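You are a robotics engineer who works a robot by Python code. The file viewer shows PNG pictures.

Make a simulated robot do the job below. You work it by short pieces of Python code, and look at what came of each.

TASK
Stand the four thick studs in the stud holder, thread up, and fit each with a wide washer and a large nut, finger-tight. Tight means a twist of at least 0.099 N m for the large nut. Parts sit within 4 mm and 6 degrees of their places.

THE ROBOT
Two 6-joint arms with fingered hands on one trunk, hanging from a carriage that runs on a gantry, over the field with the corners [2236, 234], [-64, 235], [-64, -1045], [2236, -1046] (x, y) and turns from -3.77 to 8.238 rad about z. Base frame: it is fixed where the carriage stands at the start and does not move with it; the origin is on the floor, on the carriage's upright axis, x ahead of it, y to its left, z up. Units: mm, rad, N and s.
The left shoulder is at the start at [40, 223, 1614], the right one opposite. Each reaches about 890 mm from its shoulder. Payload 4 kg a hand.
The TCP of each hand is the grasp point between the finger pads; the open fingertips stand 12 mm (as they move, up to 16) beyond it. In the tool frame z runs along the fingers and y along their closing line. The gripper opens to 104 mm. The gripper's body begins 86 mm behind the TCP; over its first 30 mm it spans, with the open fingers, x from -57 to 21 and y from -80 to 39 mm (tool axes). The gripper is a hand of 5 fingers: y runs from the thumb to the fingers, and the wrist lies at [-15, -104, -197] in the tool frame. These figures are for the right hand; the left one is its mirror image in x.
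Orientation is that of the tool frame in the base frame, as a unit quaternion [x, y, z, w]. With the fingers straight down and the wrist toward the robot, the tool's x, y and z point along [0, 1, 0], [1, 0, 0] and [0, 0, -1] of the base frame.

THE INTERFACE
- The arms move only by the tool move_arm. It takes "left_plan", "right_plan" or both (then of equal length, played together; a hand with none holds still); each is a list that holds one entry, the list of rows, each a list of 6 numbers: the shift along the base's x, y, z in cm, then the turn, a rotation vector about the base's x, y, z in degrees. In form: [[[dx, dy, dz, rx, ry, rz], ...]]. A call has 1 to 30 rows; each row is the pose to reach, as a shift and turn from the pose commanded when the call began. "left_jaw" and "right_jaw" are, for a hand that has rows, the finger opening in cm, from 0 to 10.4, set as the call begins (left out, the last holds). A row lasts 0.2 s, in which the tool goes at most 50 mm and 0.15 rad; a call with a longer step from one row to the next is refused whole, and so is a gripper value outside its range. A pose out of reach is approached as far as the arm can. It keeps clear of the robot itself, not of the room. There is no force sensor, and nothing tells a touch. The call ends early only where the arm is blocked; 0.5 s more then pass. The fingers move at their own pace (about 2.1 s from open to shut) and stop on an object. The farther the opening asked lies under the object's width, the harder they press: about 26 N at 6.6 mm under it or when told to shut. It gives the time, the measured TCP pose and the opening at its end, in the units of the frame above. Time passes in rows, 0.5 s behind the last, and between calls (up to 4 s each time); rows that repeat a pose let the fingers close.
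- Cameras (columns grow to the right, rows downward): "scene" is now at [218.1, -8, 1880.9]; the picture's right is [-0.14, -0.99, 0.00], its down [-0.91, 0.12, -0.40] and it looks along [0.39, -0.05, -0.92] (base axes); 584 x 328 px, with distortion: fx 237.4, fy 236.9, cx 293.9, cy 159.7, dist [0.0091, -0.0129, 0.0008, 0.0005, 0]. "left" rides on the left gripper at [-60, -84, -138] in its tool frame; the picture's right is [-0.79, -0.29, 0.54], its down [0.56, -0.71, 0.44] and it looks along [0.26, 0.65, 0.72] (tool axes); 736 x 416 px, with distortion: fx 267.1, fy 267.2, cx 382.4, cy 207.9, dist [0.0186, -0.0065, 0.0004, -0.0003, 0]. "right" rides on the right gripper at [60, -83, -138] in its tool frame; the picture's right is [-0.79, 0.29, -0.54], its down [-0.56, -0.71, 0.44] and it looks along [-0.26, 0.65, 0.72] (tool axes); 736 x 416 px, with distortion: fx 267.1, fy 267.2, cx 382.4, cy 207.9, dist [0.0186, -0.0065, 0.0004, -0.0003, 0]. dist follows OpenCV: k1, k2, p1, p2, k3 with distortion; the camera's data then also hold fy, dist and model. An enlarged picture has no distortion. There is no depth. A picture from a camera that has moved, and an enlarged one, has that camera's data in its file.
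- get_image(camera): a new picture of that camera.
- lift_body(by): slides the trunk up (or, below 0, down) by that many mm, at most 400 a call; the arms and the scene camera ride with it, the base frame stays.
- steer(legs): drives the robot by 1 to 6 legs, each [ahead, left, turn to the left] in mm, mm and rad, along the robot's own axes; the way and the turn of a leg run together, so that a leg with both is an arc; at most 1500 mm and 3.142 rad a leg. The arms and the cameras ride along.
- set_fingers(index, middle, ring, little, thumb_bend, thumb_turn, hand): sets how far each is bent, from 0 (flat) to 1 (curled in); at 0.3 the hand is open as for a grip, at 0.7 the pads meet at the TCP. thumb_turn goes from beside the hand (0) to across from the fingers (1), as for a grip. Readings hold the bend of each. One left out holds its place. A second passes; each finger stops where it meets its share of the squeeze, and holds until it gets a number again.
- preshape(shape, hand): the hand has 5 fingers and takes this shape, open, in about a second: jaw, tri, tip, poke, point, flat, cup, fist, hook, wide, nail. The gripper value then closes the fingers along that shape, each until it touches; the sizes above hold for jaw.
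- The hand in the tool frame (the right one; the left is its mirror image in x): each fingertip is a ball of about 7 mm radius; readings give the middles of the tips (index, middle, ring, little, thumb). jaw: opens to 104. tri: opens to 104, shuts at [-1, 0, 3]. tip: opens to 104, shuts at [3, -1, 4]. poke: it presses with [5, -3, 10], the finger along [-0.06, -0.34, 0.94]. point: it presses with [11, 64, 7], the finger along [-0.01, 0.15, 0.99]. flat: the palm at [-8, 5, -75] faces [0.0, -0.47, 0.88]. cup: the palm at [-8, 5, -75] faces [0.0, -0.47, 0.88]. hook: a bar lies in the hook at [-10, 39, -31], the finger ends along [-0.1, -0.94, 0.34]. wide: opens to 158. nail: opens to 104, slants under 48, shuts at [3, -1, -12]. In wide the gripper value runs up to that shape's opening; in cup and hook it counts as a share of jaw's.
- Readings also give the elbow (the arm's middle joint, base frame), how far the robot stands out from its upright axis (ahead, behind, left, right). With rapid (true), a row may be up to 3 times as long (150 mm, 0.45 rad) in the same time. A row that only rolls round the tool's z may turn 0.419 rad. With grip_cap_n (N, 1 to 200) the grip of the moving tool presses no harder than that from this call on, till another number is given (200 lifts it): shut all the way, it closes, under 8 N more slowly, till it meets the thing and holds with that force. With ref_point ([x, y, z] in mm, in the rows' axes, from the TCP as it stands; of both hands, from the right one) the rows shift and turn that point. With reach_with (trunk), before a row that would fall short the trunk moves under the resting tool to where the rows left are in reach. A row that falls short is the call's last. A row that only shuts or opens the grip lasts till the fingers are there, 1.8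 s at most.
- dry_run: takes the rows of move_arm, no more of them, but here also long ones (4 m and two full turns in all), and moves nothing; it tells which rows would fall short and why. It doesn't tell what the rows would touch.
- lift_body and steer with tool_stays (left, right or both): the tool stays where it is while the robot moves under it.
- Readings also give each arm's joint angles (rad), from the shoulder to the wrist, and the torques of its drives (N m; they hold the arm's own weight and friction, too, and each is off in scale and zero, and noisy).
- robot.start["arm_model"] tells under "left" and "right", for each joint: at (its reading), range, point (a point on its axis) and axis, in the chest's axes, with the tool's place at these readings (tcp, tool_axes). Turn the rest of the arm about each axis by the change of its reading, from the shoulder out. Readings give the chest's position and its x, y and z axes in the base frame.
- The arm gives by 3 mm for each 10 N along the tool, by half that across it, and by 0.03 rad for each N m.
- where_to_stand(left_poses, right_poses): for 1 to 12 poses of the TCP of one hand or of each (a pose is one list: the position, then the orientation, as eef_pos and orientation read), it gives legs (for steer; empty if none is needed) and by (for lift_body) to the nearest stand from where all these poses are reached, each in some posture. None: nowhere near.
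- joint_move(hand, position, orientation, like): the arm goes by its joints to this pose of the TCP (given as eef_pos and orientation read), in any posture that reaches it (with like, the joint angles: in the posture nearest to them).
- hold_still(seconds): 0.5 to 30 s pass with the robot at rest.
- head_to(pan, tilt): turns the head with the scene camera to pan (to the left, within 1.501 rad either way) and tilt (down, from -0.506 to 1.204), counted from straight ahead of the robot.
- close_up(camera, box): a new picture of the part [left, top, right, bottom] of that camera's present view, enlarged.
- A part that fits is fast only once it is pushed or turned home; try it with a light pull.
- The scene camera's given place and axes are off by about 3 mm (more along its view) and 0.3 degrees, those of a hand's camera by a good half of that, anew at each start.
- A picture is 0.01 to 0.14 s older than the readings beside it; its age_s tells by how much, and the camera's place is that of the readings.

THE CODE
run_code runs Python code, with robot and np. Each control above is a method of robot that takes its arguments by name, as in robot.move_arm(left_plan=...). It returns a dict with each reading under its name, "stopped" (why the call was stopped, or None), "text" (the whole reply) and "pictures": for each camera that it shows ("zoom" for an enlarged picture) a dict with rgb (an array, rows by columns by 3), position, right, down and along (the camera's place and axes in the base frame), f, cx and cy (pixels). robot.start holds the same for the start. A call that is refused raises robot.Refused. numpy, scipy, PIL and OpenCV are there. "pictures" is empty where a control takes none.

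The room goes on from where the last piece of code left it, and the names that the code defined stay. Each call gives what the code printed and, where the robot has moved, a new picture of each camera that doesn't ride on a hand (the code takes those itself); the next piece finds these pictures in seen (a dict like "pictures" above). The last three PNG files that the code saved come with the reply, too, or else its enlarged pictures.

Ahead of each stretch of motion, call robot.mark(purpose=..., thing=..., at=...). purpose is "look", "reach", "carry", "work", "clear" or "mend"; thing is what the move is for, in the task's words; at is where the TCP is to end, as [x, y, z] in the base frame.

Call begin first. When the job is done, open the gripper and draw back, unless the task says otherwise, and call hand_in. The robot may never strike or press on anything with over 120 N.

Request:
begin()

```text
The code runs in /workdir/runs/start0.
t: 0.0
left_eef_pos: [392.5, 322.1, 1048.7]
left_orientation: [0.707, 0.707, 0.0, 0.001]
left_gripper_width: 103.5
left_shape: jaw
left_bend: [0.3, 0.3, 0.3, 0.3, 0.3, 0.98]
left_fingertips: [[-11.7, 57.4, 2.8], [10.0, 59.3, 4.0], [31.0, 59.0, -0.2], [54.7, 54.6, -18.2], [0.0, -58.5, 2.3]]
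left_joint angles: [-0.276, 0.176, 0.0, 1.836, 0.134, -0.911, 0.059]
left_joint torques: [4.4, 3.24, -0.08, 7.07, -0.79, 0.74, 0.03]
left_elbow: [-23.5, 282.6, 1280.2]
right_eef_pos: [618.6, -71.7, 981.4]
right_orientation: [0.707, 0.707, -0.001, -0.001]
right_gripper_width: 103.3
right_shape: jaw
right_bend: [0.3, 0.3, 0.3, 0.3, 0.3, 0.98]
right_fingertips: [[10.6, 58.3, 3.4], [-10.2, 59.4, 4.2], [-30.6, 58.5, -0.2], [-55.1, 55.0, -18.0], [-0.7, -58.5, 1.5]]
right_joint angles: [0.651, -0.119, 0.0, 0.422, 2.861, 0.443, -2.885]
right_joint torques: [13.39, -2.32, 0.08, 6.39, 0.57, -0.63, 0.03]
right_elbow: [268.5, -183.5, 1357.8]
trunk travel left (down, up): [-787.0, 13.0]
robot x, y, heading: [-1.6, -4.5, -0.002]
stands out: [695.0, 94.0, 385.0, 285.0]
chest position: [0.7, 1.2, 1613.8]
chest axes: [[1.0, 0.0, 0.0], [0.0, 1.0, 0.0], [0.0, 0.0, 1.0]]
head pan, tilt: [-0.136, 1.162]
at 0 s; pictures: scene
```

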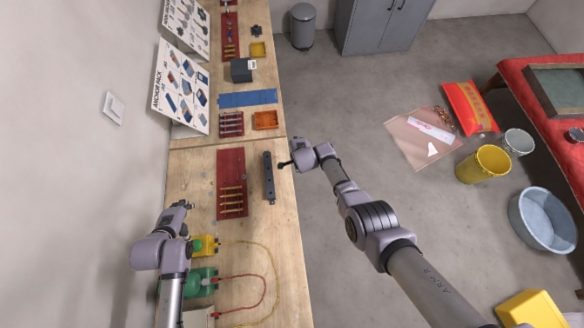

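```python
from PIL import Image
import json
print(robot.start.keys())
print(json.dumps(robot.start['arm_model']))
p=robot.start['pictures']['scene']
print({k:v for k,v in p.items() if k!='rgb'})
def save(p,name,s=1):
    im=Image.fromarray(p['rgb'].astype(np.uint8))
    if s!=1: im=im.resize((int(im.width*s),int(im.height*s)),Image.LANCZOS)
    im.save(name)
r=robot.close_up(camera='scene',box=[190,130,320,235]); z1=r['pictures']['zoom']; save(z1,'z1.png')
print({k:v for k,v in z1.items() if k!='rgb'}, z1['rgb'].shape)
r=robot.close_up(camera='scene',box=[140,40,300,150]); z2=r['pictures']['zoom']; save(z2,'z2.png')
r=robot.close_up(camera='scene',box=[150,0,300,80]); z3=r['pictures']['zoom']; save(z3,'z3.png')
```

```text
dict_keys(['stopped', 'text', 't', 'left_eef_pos', 'left_orientation', 'left_gripper_width', 'left_shape', 'left_bend', 'left_fingertips', 'left_joint angles', 'left_joint torques', 'left_elbow', 'right_eef_pos', 'right_orientation', 'right_gripper_width', 'right_shape', 'right_bend', 'right_fingertips', 'right_joint angles', 'right_joint torques', 'right_elbow', 'trunk travel left (down, up)', 'robot x, y, heading', 'stands out', 'chest position', 'chest axes', 'head pan, tilt', 'pictures', 'arm_model'])
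{"left": {"at": [-0.27611, 0.17698, 0.0, 1.83574, 0.13352, -0.91036, 0.05952], "range": [[-1.15192, 2.96706], [-0.40143, 2.56563], [0.0, 0.0], [0.03491, 2.51327], [-2.86234, 2.86234], [-2.00713, 2.00713], [-3.00197, 3.00197]], "point": [[40.0, 152.3, 0.0], [40.0, 223.0, 0.0], [12.3, 241.2, -97.8], [-23.2, 283.6, -334.2], [75.3, 284.1, -365.5], [288.0, 336.9, -366.4], [321.1, 337.0, -410.3]], "axis": [[0.0, -1.0, 0.0], [0.9621, 0.0, -0.2726], [0.0, 0.0, 0.0], [-0.048, -0.9844, -0.1693], [-0.9988, 0.0461, 0.0151], [-0.0466, -0.9982, -0.0366], [-0.6022, -0.0011, 0.7983]], "slides": [false, false, false, false, false, false, false], "tcp": [392.5, 322.2, -563.6], "tool_axes": [[-0.0009, 1.0, 0.0007], [1.0, 0.0009, 0.0005], [0.0005, 0.0007, -1.0]]}, "right": {"at": [0.65083, -0.11938, 0.0, 0.42272, 2.8599, 0.44314, -2.8852], "range": [[-1.15192, 2.96706], [-0.40143, 2.56563], [0.0, 0.0], [0.03491, 2.51327], [-2.86234, 2.86234], [-2.00713, 2.00713], [-3.00197, 3.00197]], "point": [[40.0, -152.4, 0.0], [40.0, -223.0, 0.0], [102.1, -210.7, -81.5], [271.1, -182.0, -253.5], [343.1, -169.8, -326.7], [514.2, -86.5, -435.3], [547.3, -86.5, -479.2]], "axis": [[0.0, -1.0, 0.0], [-0.7956, 0.0, -0.6058], [0.0, 0.0, 0.0], [0.0721, -0.9929, -0.0947], [0.875, 0.1085, -0.4718], [-0.2023, 0.9673, -0.1527], [0.6018, -0.0002, -0.7986]], "slides": [false, false, false, false, false, false, false], "tcp": [618.6, -71.5, -632.6], "tool_axes": [[0.0001, 1.0, -0.0001], [1.0, -0.0001, 0.0], [0.0, -0.0001, -1.0]]}}
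{'position': array([ 218.1,   -8. , 1880.9]), 'right': array([-0.1356, -0.9908,  0.    ]), 'down': array([-0.9094,  0.1245, -0.3969]), 'along': array([ 0.3932, -0.0538, -0.9179]), 'f': 237.4, 'cx': 293.9, 'cy': 159.7, 'fy': 236.9, 'dist': array([ 0.0091, -0.0129,  0.0008,  0.0005,  0.    ]), 'model': 'radial', 'age_s': 0.131}
{'position': array([ 218.1,   -8. , 1880.9]), 'right': array([-0.1356, -0.9908,  0.    ]), 'down': array([-0.9094,  0.1245, -0.3969]), 'along': array([ 0.3932, -0.0538, -0.9179]), 'f': 739.4, 'cx': 413.0, 'cy': 92.6, 'age_s': 0.131} (327, 584, 3)
at 0 s; pictures: z1.png, z2.png, z3.png
```

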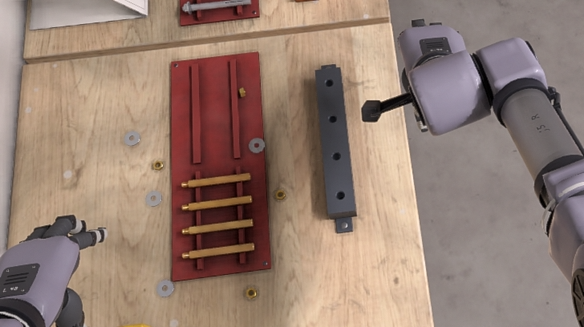

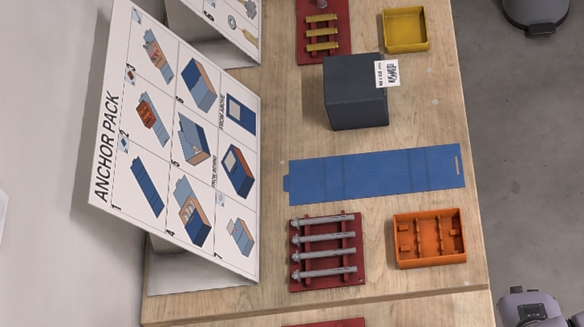

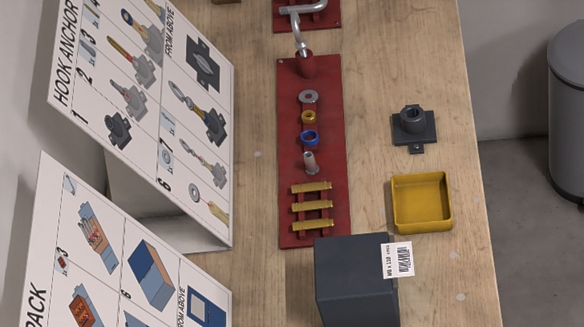

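```python
r=robot.close_up(camera='scene',box=[195,178,290,232]); z1=r['pictures']['zoom']; save(z1,'z1.png',2)
print({k:v for k,v in z1.items() if k!='rgb'}, z1['rgb'].shape)
r=robot.close_up(camera='scene',box=[195,142,290,196]); z2=r['pictures']['zoom']; save(z2,'z2.png',2)
print({k:v for k,v in z2.items() if k!='rgb'}, z2['rgb'].shape)
r=robot.close_up(camera='scene',box=[130,215,330,328]); z3=r['pictures']['zoom']; save(z3,'z3.png',2)
```

```text
{'position': array([ 218.1,   -8. , 1880.9]), 'right': array([-0.1356, -0.9908,  0.    ]), 'down': array([-0.9094,  0.1245, -0.3969]), 'along': array([ 0.3932, -0.0538, -0.9179]), 'f': 1435.9, 'cx': 602.6, 'cy': -110.6, 'age_s': 0.131} (327, 584, 3)
{'position': array([ 218.1,   -8. , 1880.9]), 'right': array([-0.1356, -0.9908,  0.    ]), 'down': array([-0.9094,  0.1245, -0.3969]), 'along': array([ 0.3932, -0.0538, -0.9179]), 'f': 1435.9, 'cx': 602.6, 'cy': 107.2, 'age_s': 0.131} (327, 584, 3)
at 0 s; pictures: z1.png, z2.png, z3.png
```

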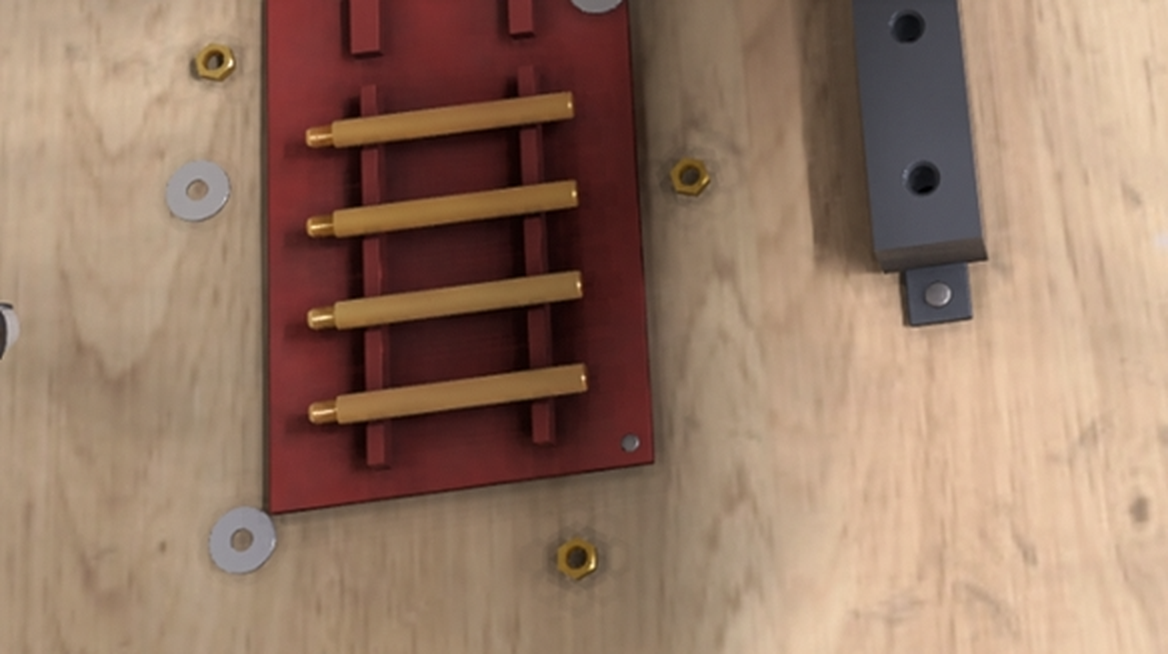

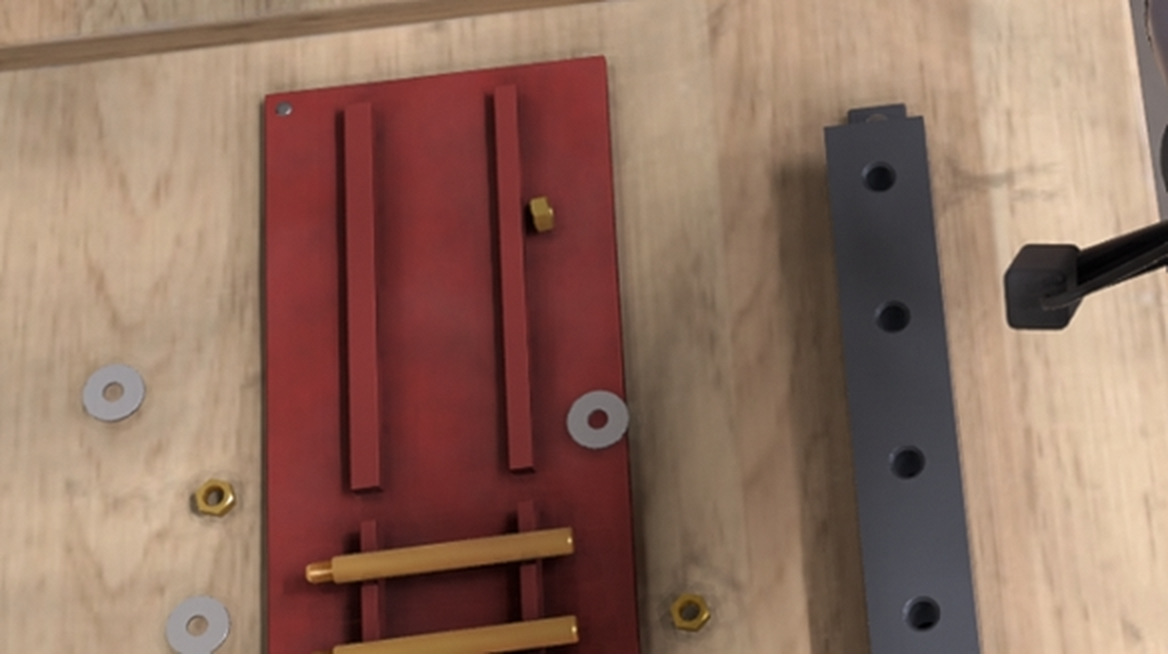

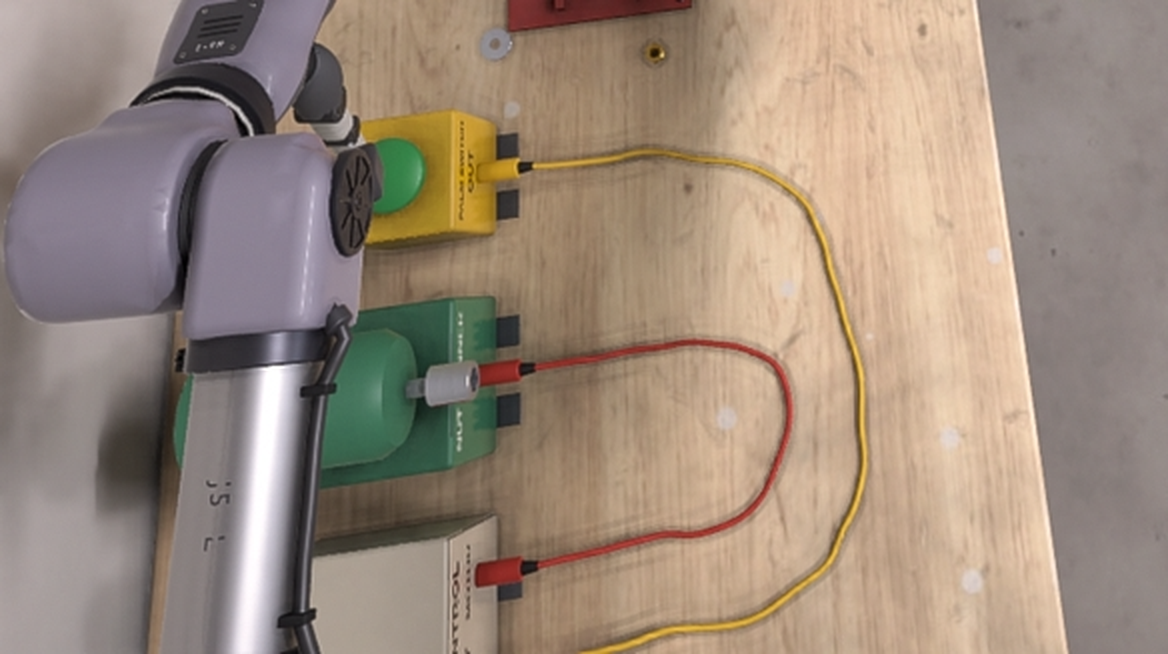

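```python
L0=robot.get_image(camera='left')['pictures']['left']; save(L0,'l.png',2)
R0=robot.get_image(camera='right')['pictures']['right']; save(R0,'r.png',2)
for p in (L0,R0): print({k:v for k,v in p.items() if k!='rgb'})
```

```text
{'position': array([ 310.3,  261.1, 1188.5]), 'right': array([-0.2883, -0.7893, -0.5421]), 'down': array([-0.7075,  0.557 , -0.4348]), 'along': array([ 0.6452,  0.2582, -0.7191]), 'f': 267.1, 'cx': 382.4, 'cy': 207.9, 'fy': 267.2, 'dist': array([ 0.0186, -0.0065,  0.0004, -0.0003,  0.    ]), 'model': 'radial', 'age_s': 0.125}
{'position': array([ 534.3,  -12.6, 1118.8]), 'right': array([ 0.2883, -0.7879,  0.5441]), 'down': array([-0.7068, -0.5585, -0.4342]), 'along': array([ 0.646 , -0.2594, -0.7179]), 'f': 267.1, 'cx': 382.4, 'cy': 207.9, 'fy': 267.2, 'dist': array([ 0.0186, -0.0065,  0.0004, -0.0003,  0.    ]), 'model': 'radial', 'age_s': 0.111}
at 0 s; pictures: l.png, r.png
```

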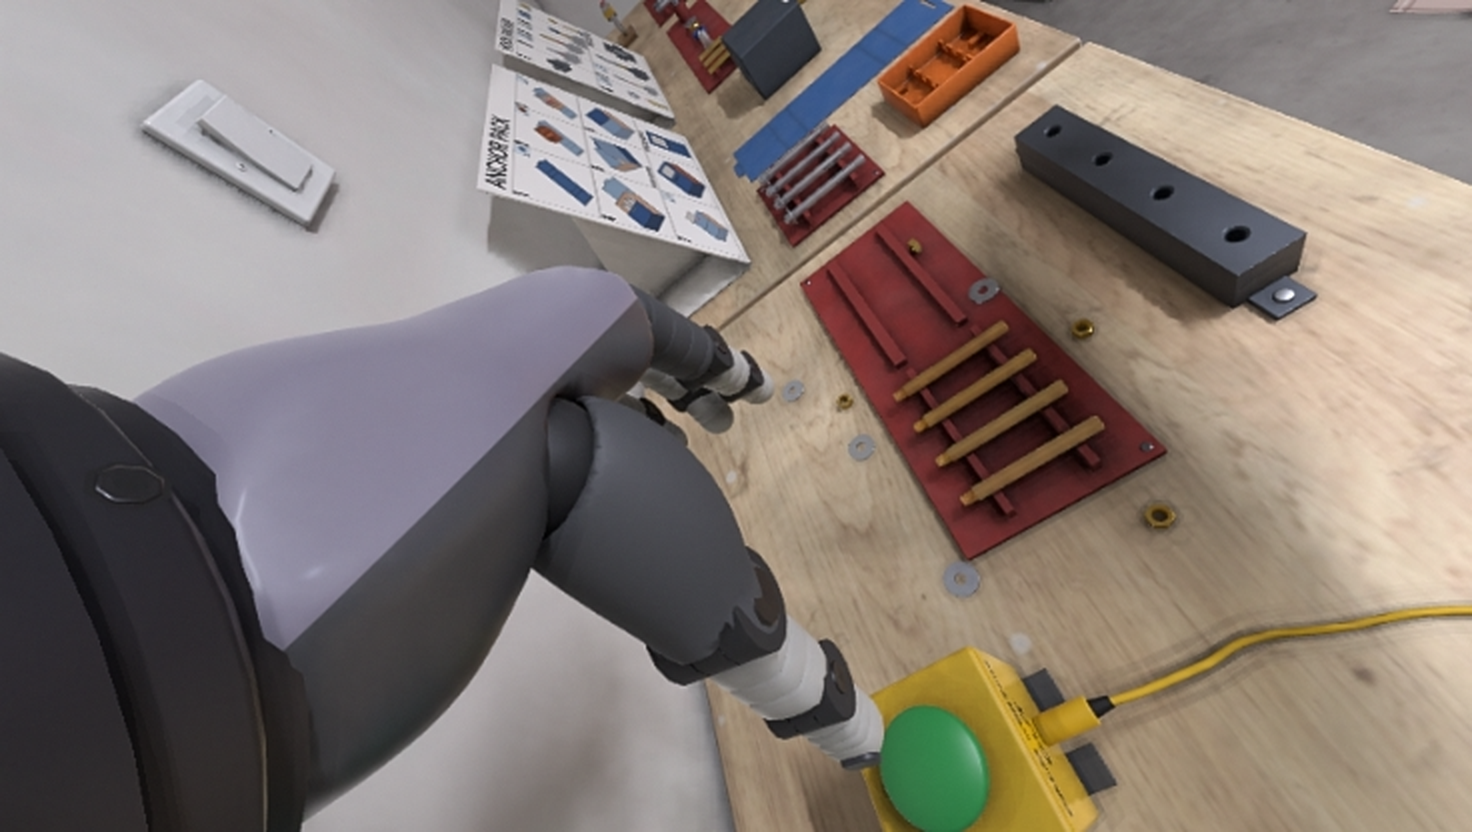

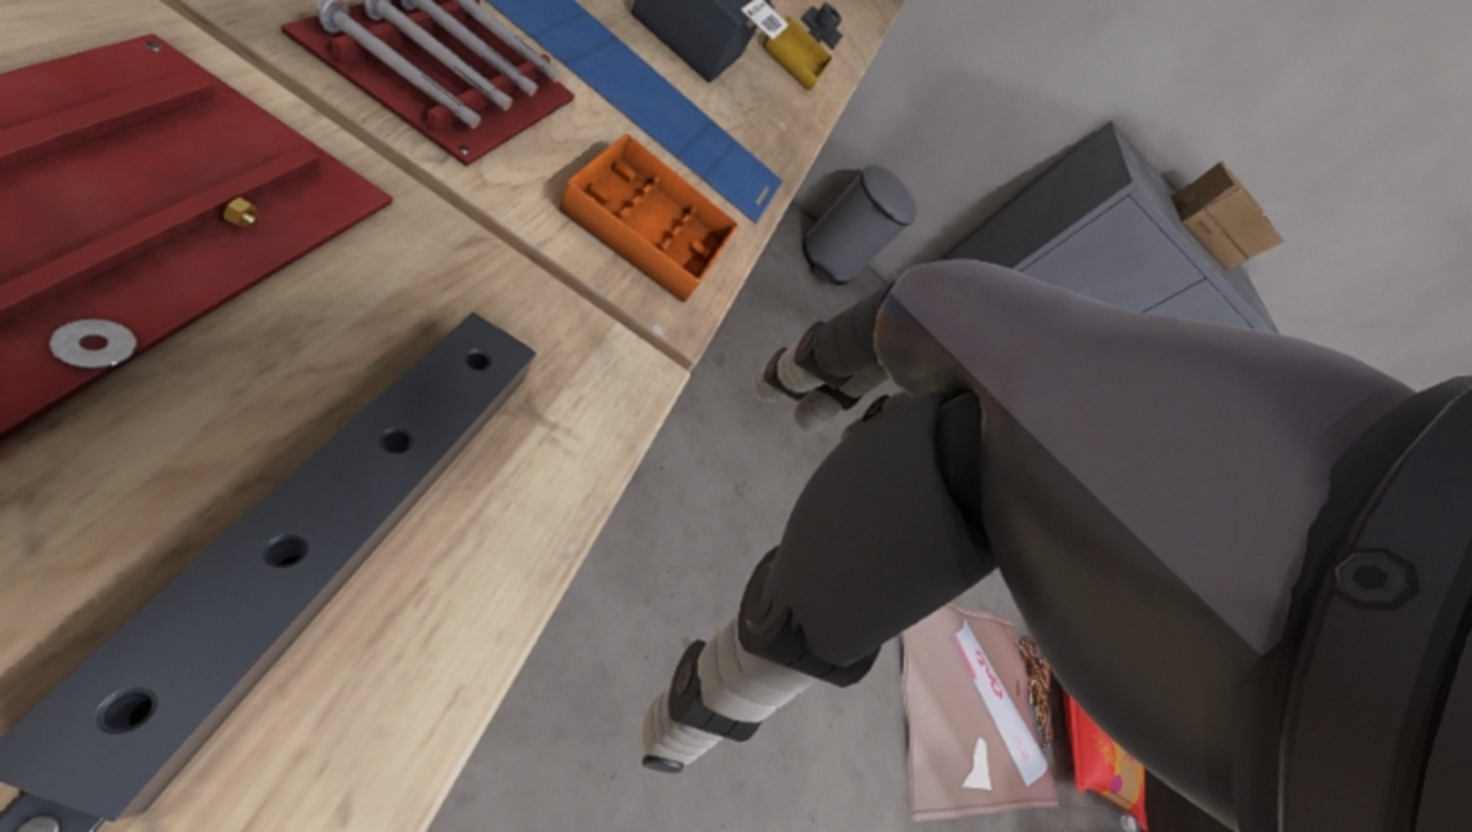

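```python
import cv2, pickle
from scipy.spatial.transform import Rotation as Rot
from scipy.optimize import least_squares
def cu(cam,box,name=None,s=2):
    p=robot.close_up(camera=cam,box=[int(v) for v in box])['pictures']['zoom']
    if name: save(p,name,s)
    return p
def ray(p,u,v):
    if 'dist' in p and p['dist'] is not None:
        K=np.array([[p['f'],0,p['cx']],[0,p.get('fy',p['f']),p['cy']],[0,0,1]])
        x,y=cv2.undistortPoints(np.array([[[u,v]]],float),K,np.array(p['dist'],float))[0,0]
    else:
        x=(u-p['cx'])/p['f']; y=(v-p['cy'])/p.get('fy',p['f'])
    d=np.array(p['right'])*x+np.array(p['down'])*y+np.array(p['along'])
    return np.array(p['position'],float),d/np.linalg.norm(d)
def proj(p,X):
    X=np.atleast_2d(np.array(X,float))-p['position']
    M=np.linalg.inv(np.array([p['right'],p['down'],p['along']]).T)
    c=X@M.T
    x=c[:,0]/c[:,2]; y=c[:,1]/c[:,2]
    if 'dist' in p and p['dist'] is not None:
        k1,k2,p1,p2,k3=p['dist']; r2=x*x+y*y; k=1+k1*r2+k2*r2*r2+k3*r2**3
        x,y=x*k+2*p1*x*y+p2*(r2+2*x*x), y*k+p1*(r2+2*y*y)+2*p2*x*y
    return np.stack([p['f']*x+p['cx'],p.get('fy',p['f'])*y+p['cy']],1)
def onz(p,u,v,z):
    o,d=ray(p,u,v); return o+d*(z-o[2])/d[2]
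def tri(rays):
    A=np.zeros((3,3));b=np.zeros(3)
    for o,d in rays:
        M=np.eye(3)-np.outer(d,d);A+=M;b+=M@o
    X=np.linalg.solve(A,b)
    return X,[float(np.linalg.norm(np.cross(X-o,d))) for o,d in rays]
def s2(u,v,s=2): return (u+0.5)/s-0.5,(v+0.5)/s-0.5
np.set_printoptions(precision=2,suppress=True,linewidth=160)
S1,S2=z1,z2
La=cu('left',[385,150,605,305],'a.png'); Lb=cu('left',[490,45,670,170],'b.png'); Lc=cu('left',[385,90,555,200],'c.png')
print(La['rgb'].shape)
```

```text
(416, 736, 3)
at 0 s; pictures: a.png, b.png, c.png
```

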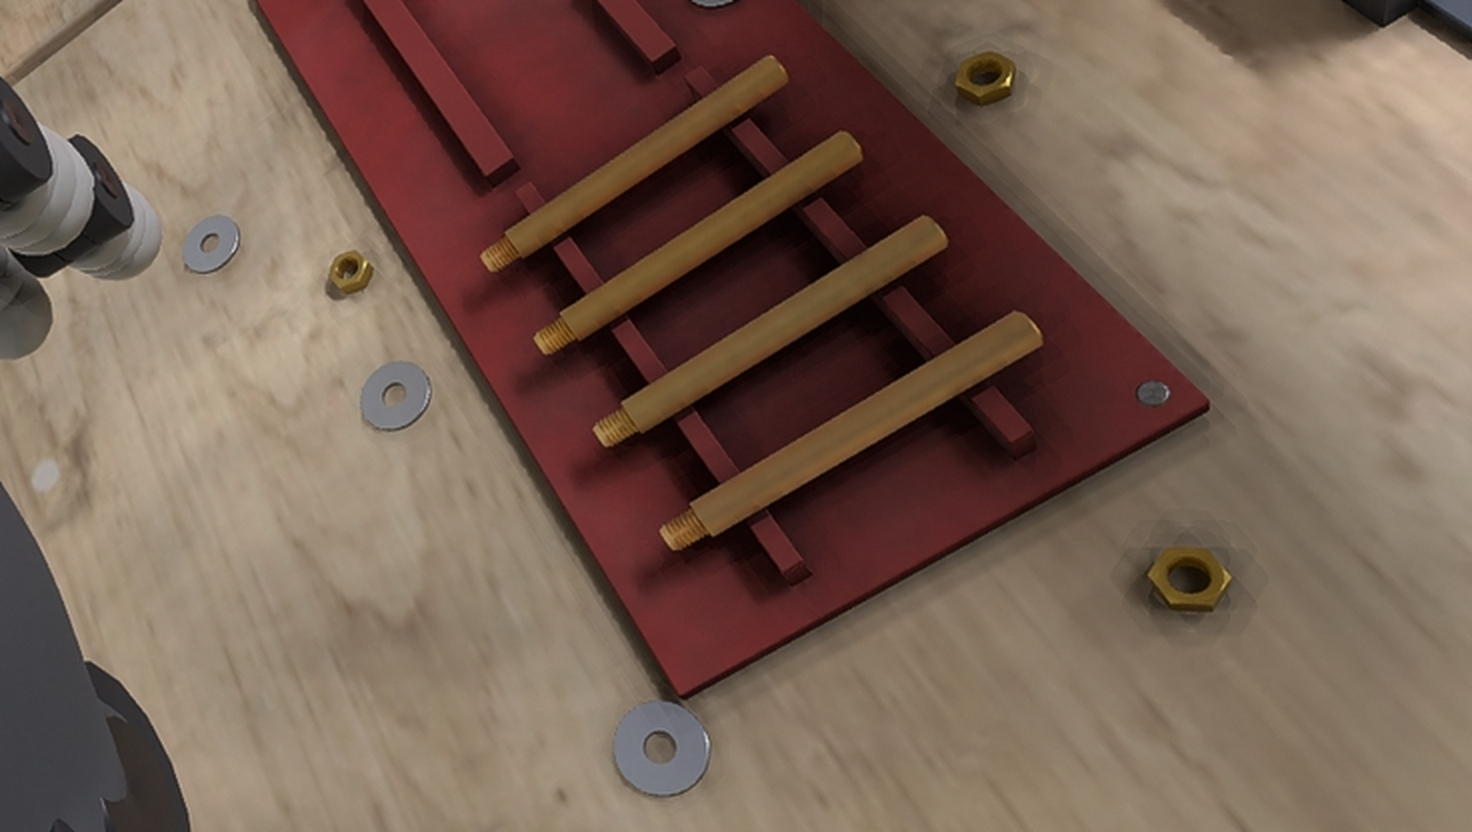

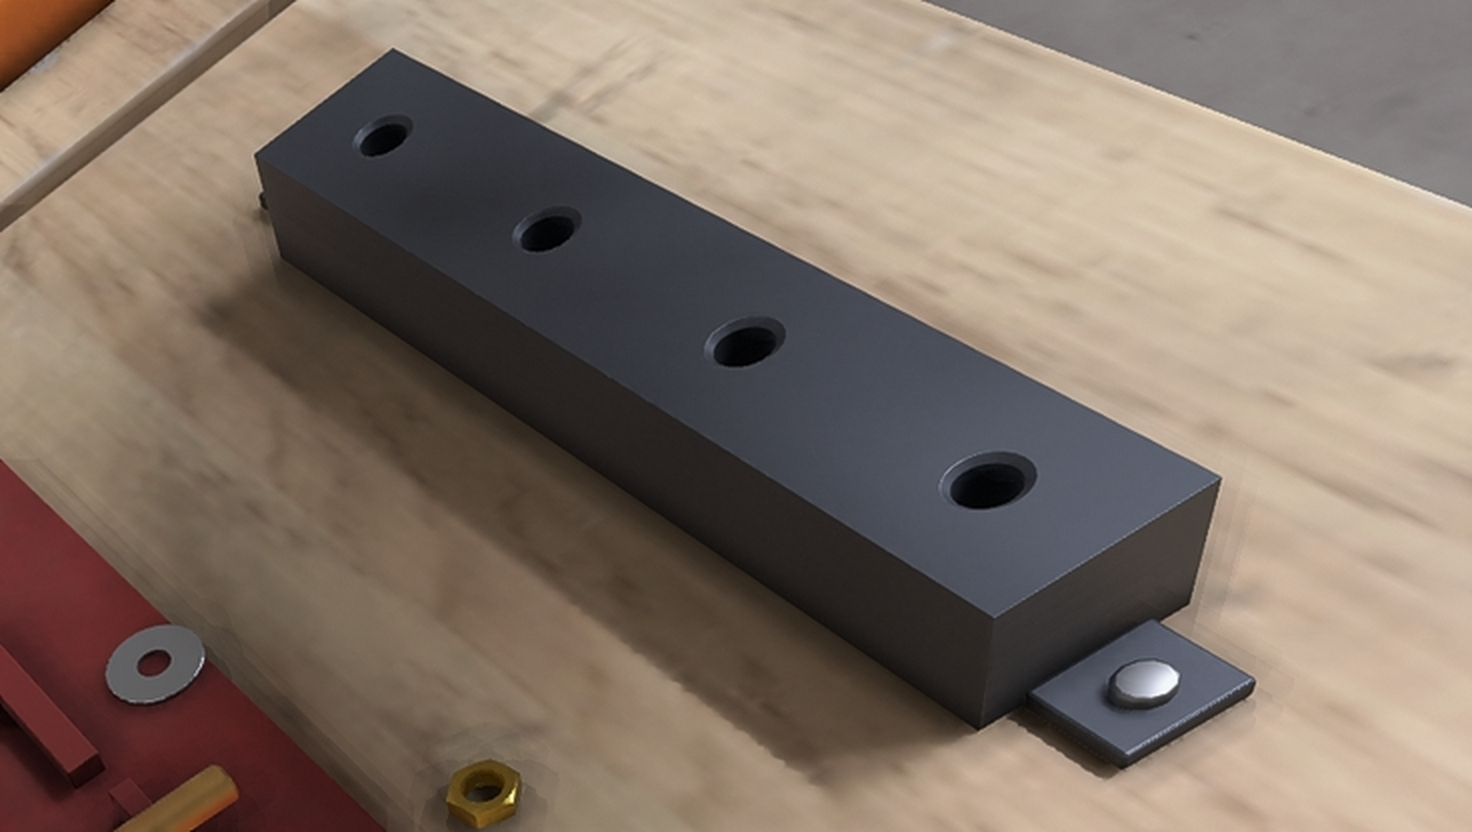

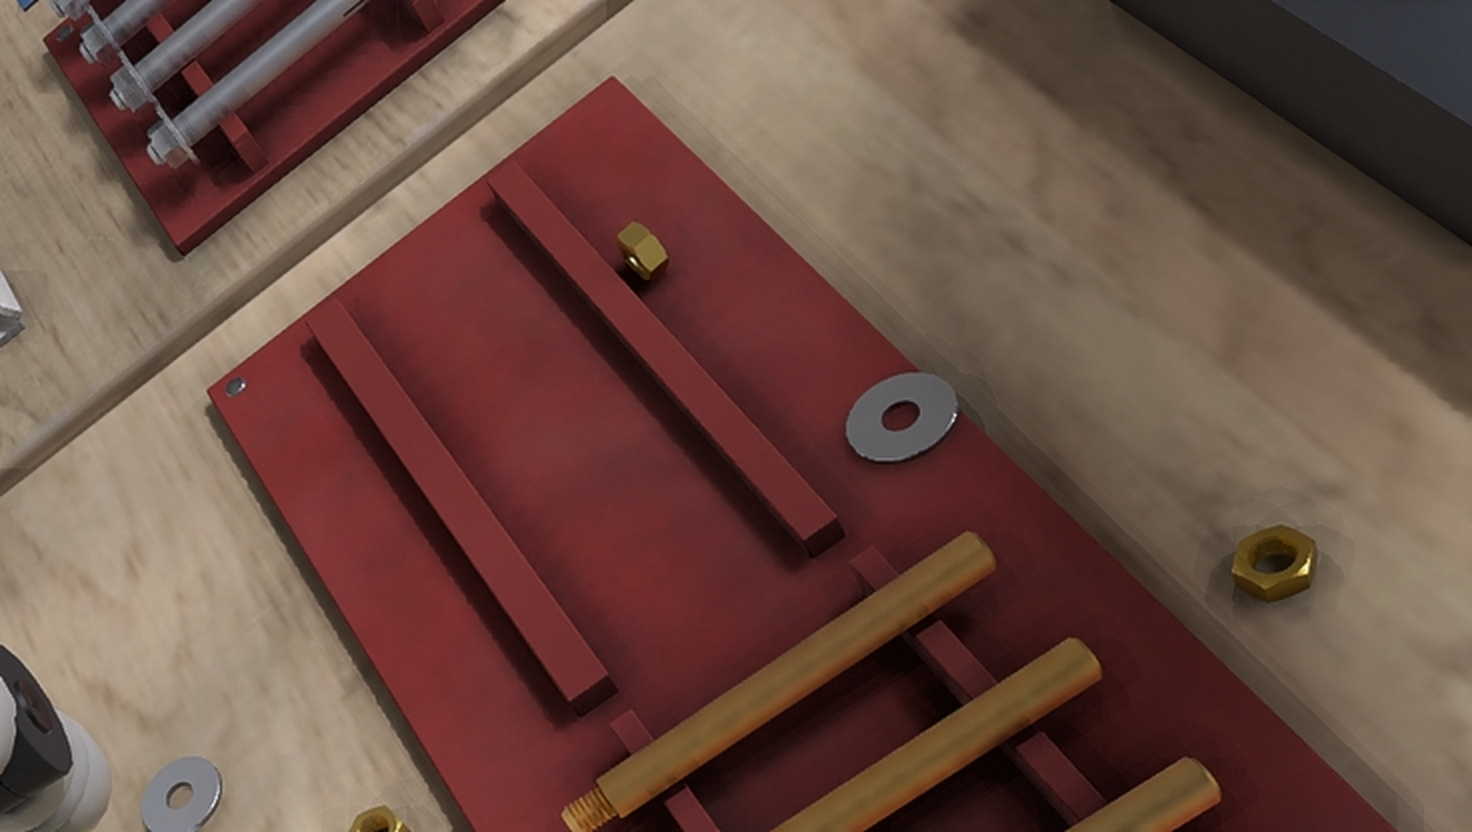

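```python
Ra=cu('right',[0,10,210,200],'a.png'); Rb=cu('right',[110,150,290,290],'b.png'); Rc=cu('right',[0,260,200,416],'c.png')
```

```text
at 0 s; pictures: a.png, b.png, c.png
```

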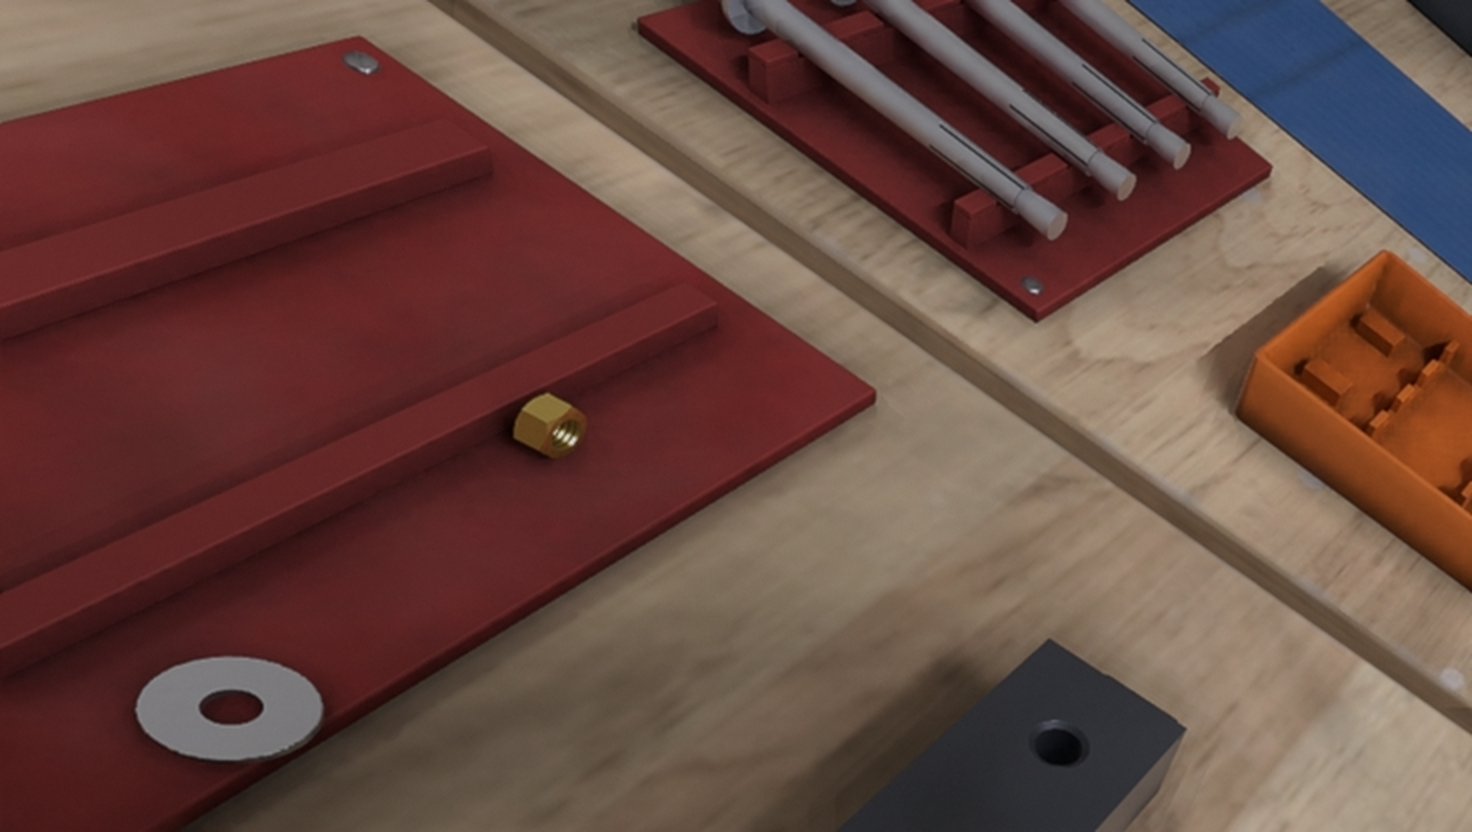

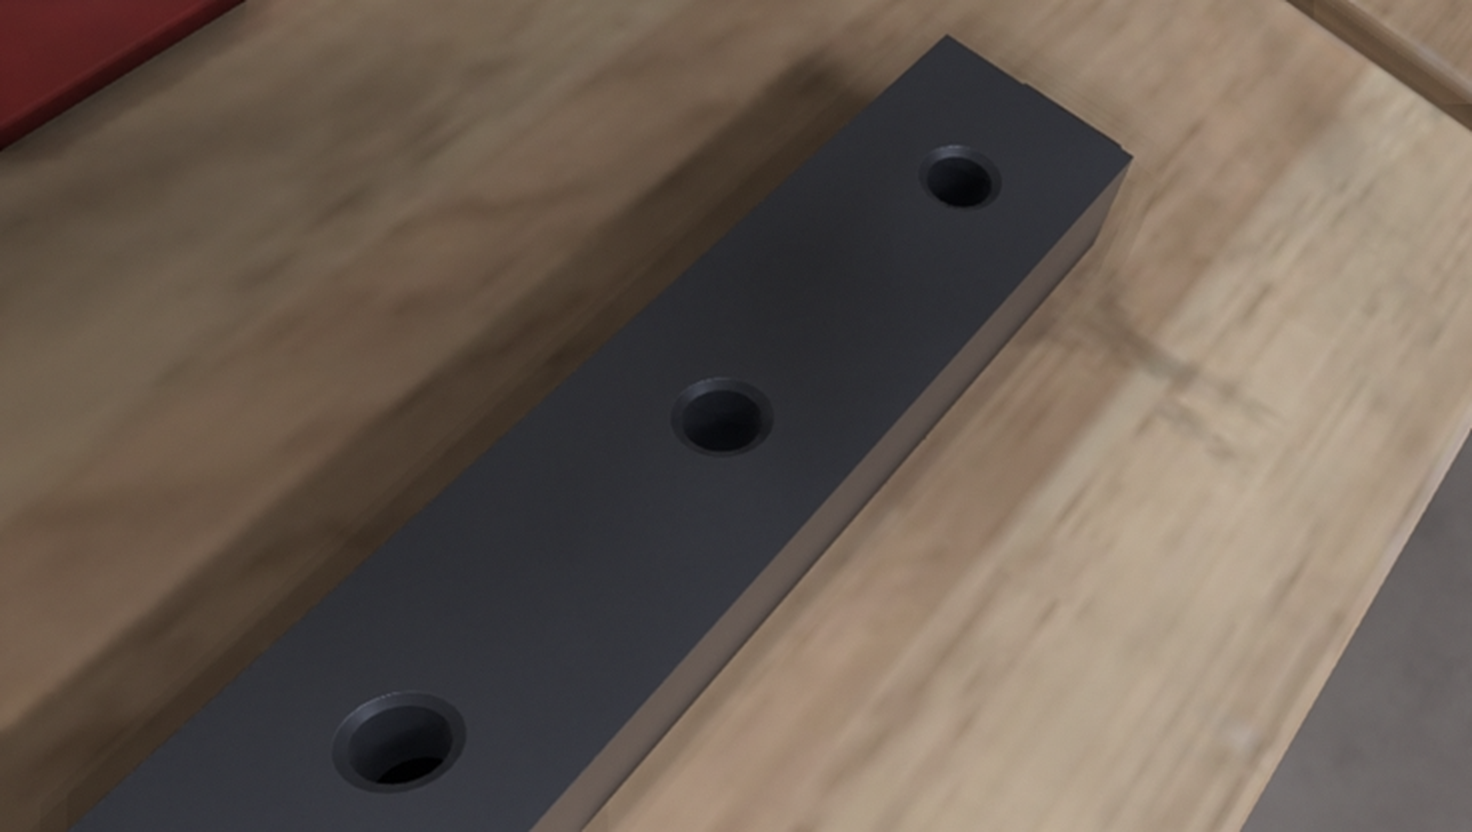

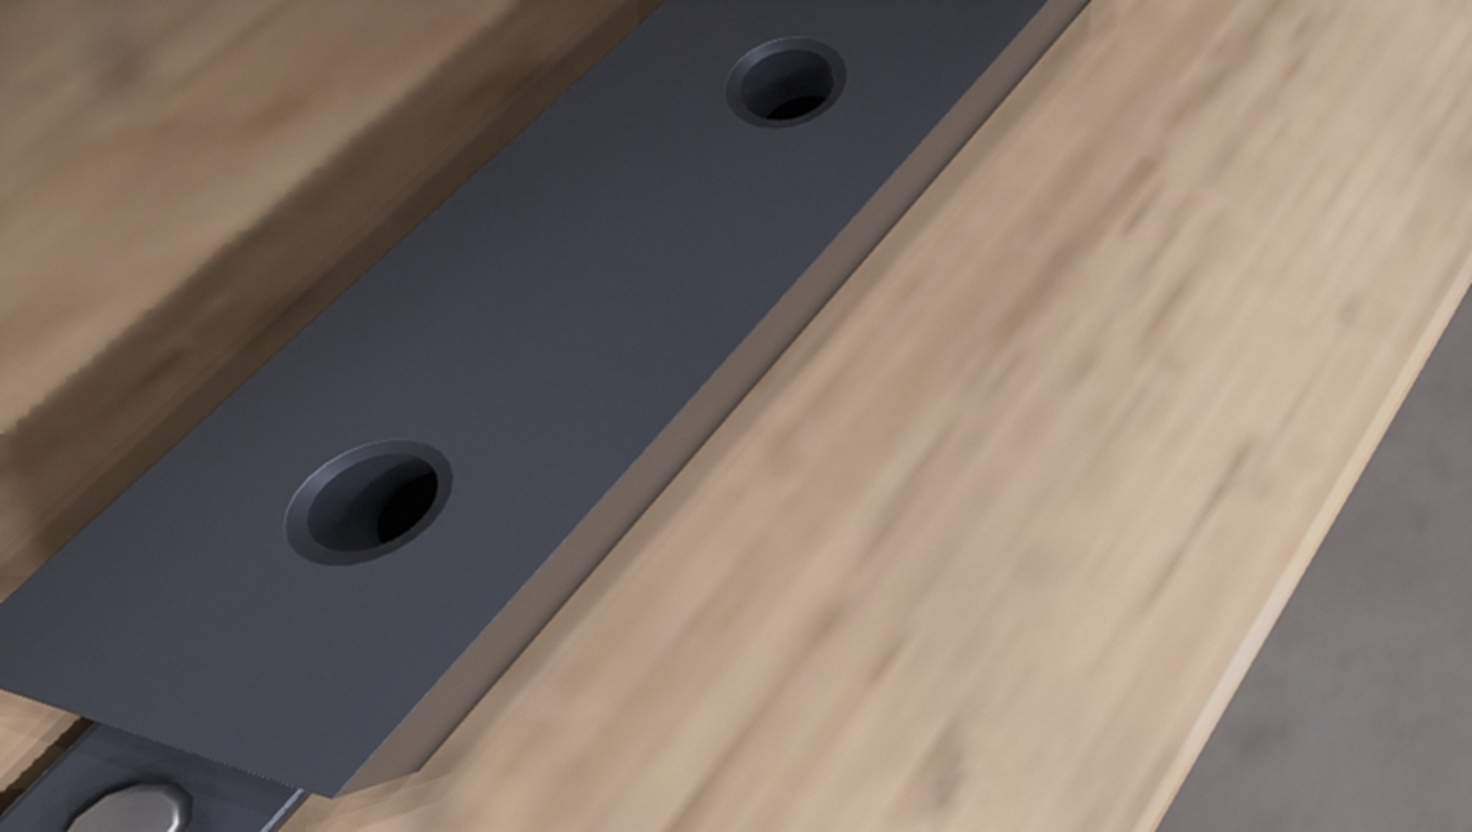

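```python
obs={
'H4':[(S2,878,176),(Lb,382.5,135.5),(Rb,960,176.5)],
'H3':[(S2,892,316),(Lb,547,229),(Rb,722,417)],
'H2':[(S2,907,462),(Lb,745,342),(Rb,399,742)],
'H1':[(S2,922,613),(Lb,988,480),(Rc,369,502)],
'cFL':[(S2,824,127),(Lb,255,155),(Rb,947,35)],
'cFR':[(S2,922,117),(Lb,393,48),(Rb,1133,156)],
'cNR':[(Lb,1222,478),(Rc,333,798)],
'cNLb':[(Lb,979,729),(S1,884,272)],
'W1':[(S1,242,539),(La,661,748)],
'W2':[(S1,197,190),(La,396,395)],
'W3':[(S2,113,392),(La,211,243)],
'W4':[(S2,598,419),(Lc,901,416),(Ra,231,707)],
'N1':[(S1,577,558),(La,1189,574)],
'N2':[(S1,690,176),(La,985,74)],
'N3':[(S1,214,61),(La,349,268)],
'N4':[(S2,541,213),(Lc,642,250),(Ra,550,426)],
'pFR':[(S2,605,57),(Lc,613,76),(Ra,875,393)],
'pFL':[(S2,266,95),(Lc,207,391),(Ra,360,36)],
'pNL':[(S1,271,512),(La,683,694)],
'pNR':[(S1,653,461),(La,1209,404)],
'rivF':[(S2,283,109),(Lc,235,386),(Ra,361,62)],
'rivN':[(S1,630,442),(La,1153,392)],
'S1t':[(S1,309,413),(La,667,538)],
'S1b':[(S1,586,377),(La,1031,326)],
'S2t':[(S1,308,320),(La,600,435)],
'S2b':[(S1,581,284),(La,937,229)],
'S3t':[(S1,307,227),(La,540,344)],
'S3b':[(S1,577,193),(La,853,143)],
'S4t':[(S1,306,138),(La,486,262)],
'S4b':[(S1,573,105),(La,780,68)],
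}
P={}
for k,v in obs.items():
    X,e=tri([ray(p,*s2(u,w)) for p,u,w in v]); P[k]=X; print(k,X,np.round(e,1))
```

```text
H4 [699.96  54.81 837.38] [3.1 0.7 2.7]
H3 [639.78  54.77 837.82] [3.2 0.9 2.9]
H2 [579.93  54.72 837.98] [3.3 1.2 2.8]
H1 [520.34  54.7  838.29] [3.4 1.5 2.8]
cFL [724.96  74.37 836.34] [3.1 0.8 2.6]
cFR [723.76  35.05 837.85] [3.  0.7 3. ]
cNR [496.89  32.95 837.18] [1.1 1.1]
cNLb [492.43  77.44 811.65] [0.7 0.7]
W1 [418.21 307.49 843.08] [1.1 1.1]
W2 [555.65 329.3  817.15] [3.3 3.3]
W3 [659.07 364.43 808.91] [3.8 3.8]
W4 [623.85 174.9  808.5 ] [3.9 1.9 2.4]
N1 [400.86 194.74 826.82] [1.6 1.6]
N2 [536.86 146.28 818.34] [0.2 0.2]
N3 [606.35 322.71 817.94] [3.2 3.2]
N4 [713.43 192.03 812.87] [4.2 2.1 2.5]
pFR [784.86 164.68 804.9 ] [3.4 1.5 2.4]
pFL [786.81 304.93 803.48] [4.  2.7 1.5]
pNL [425.88 296.74 844.76] [1.1 1.1]
pNR [432.04 166.62 820.89] [0.9 0.9]
rivF [778.89 297.27 804.79] [4.4 2.8 1.8]
rivN [439.18 173.92 824.46] [0.8 0.8]
S1t [457.31 280.63 851.55] [1.6 1.6]
S1b [461.31 185.84 838.41] [0.3 0.3]
S2t [492.03 281.34 847.  ] [2. 2.]
S2b [495.63 185.85 837.32] [0.3 0.3]
S3t [528.33 282.36 841.07] [2.6 2.6]
S3b [530.61 185.76 835.41] [0.5 0.5]
S4t [563.76 282.96 837.74] [2.7 2.7]
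S4b [565.46 185.66 833.24] [0.9 0.9]
at 0 s; pictures: none, as the robot has not moved
```

```python
camof={id(S1):'s',id(S2):'s',id(La):'l',id(Lb):'l',id(Lc):'l',id(Ra):'r',id(Rb):'r',id(Rc):'r'}
def corr(p,c):
    q=dict(p); Rm=Rot.from_rotvec(c[3:6]).as_matrix()
    q['position']=np.array(p['position'])+c[:3]
    for k in('right','down','along'): q[k]=Rm@np.array(p[k])
    return q
keys=list(obs)
grp={'H1':0,'H2':0,'H3':0,'H4':0,'cFL':0,'cFR':0,'cNR':0,'cNLb':1,'W1':2,'W2':2,'W3':2,'N1':3,'N2':3,'N3':3,'pFR':4,'pFL':4,'pNL':4,'pNR':4,'rivF':5,'rivN':5,'W4':6,'N4':7}
for k in keys:
    if k[0]=='S': grp[k]=8
def res(x):
    C={'s':x[0:6],'l':x[6:12],'r':x[12:18]}; Z=x[18:27]; XY=x[27:].reshape(-1,2); out=[]
    for i,k in enumerate(keys):
        X=[XY[i,0],XY[i,1],Z[grp[k]]]
        for p,u,v in obs[k]:
            w=0.25 if k[0]=='S' else (0.3 if k=='N4' else 1)
            out+=list(w*(proj(corr(p,C[camof[id(p)]]),X)[0]-s2(u,v))/0.5)
    out+=list(C['s'][:3]/3)+list(C['s'][3:]/0.004)
    for c in 'lr': out+=list(C[c][:3]/1.5)+list(C[c][3:]/0.003)
    return np.array(out)
x0=np.r_[np.zeros(18),[838,805,807,813,808,809,810,815,825],np.array([P[k][:2] for k in keys]).ravel()]
sol=least_squares(res,x0,x_scale=np.r_[[1,1,1,.002,.002,.002]*3,np.ones(len(x0)-18)])
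x=sol.x; print(sol.cost,len(sol.fun)); print(x[:18].reshape(3,6)*[1,1,1,57.3,57.3,57.3]); print(x[18:27])
for i,k in enumerate(keys):
    P[k]=np.r_[x[27+2*i:29+2*i],x[18+grp[k]]]; print(k,P[k])
C0={'s':x[0:6],'l':x[6:12],'r':x[12:18]}
```

```text
19.137590500358087 160
[[ 0.96 -0.32 -3.39 -0.34 -0.15  0.07]
 [-1.62  0.87  1.54  0.05  0.04 -0.17]
 [ 1.38 -0.79 -0.7  -0.01 -0.09  0.07]]
[834.47 798.81 799.01 804.05 803.02 804.16 806.01 811.08 820.65]
H4 [702.98  51.86 834.47]
H3 [642.64  51.74 834.47]
H2 [582.49  51.68 834.47]
H1 [522.37  51.63 834.47]
cFL [727.53  71.56 834.47]
cFR [727.59  31.89 834.47]
cNR [497.53  31.64 834.47]
cNLb [497.61  71.42 798.81]
W1 [429.79 313.73 799.01]
W2 [564.83 330.33 799.01]
W3 [665.83 363.92 799.01]
W4 [626.1  172.46 806.01]
N1 [406.4  191.55 804.05]
N2 [543.95 141.84 804.05]
N3 [614.71 322.55 804.05]
N4 [715.62 189.44 811.08]
pFR [787.43 162.27 803.02]
pFL [787.95 302.26 803.02]
pNL [437.55 301.54 803.02]
pNR [437.33 162.58 803.02]
rivF [780.24 294.53 804.16]
rivN [445.48 169.85 804.16]
S1t [468.09 282.4  820.65]
S1b [467.78 182.4  820.65]
S2t [502.98 282.36 820.65]
S2b [502.8  182.4  820.65]
S3t [538.12 282.4  820.65]
S3b [537.99 182.39 820.65]
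S4t [573.07 282.46 820.65]
S4b [572.58 182.32 820.65]
at 0 s; pictures: none, as the robot has not moved
```

```python
def cuat(cam,X,half,name=None,s=2,C=None):
    full=robot.get_image(camera=cam)['pictures'][cam]
    u,v=proj(corr(full,C) if C is not None else full,X)[0]
    H,W=full['rgb'].shape[:2]
    hw=half; hh=half*H/W
    u=min(max(u,hw),W-hw); v=min(max(v,hh),H-hh)
    p=cu(cam,[round(u-hw),round(v-hh),round(u+hw),round(v+hh)],name,s)
    return corr(p,C) if C is not None else p
A=cuat('left',[455,290,810],60,'a.png',C=C0['l']); B=cuat('left',[430,185,810],60,'b.png',C=C0['l']); Cc=cuat('right',P['N4'],60,'c.png',C=C0['r'])
print(A['f'],B['f'],Cc['f'])
```

```text
1637.0 1641.0 1649.1
at 0 s; pictures: a.png, b.png, c.png
```

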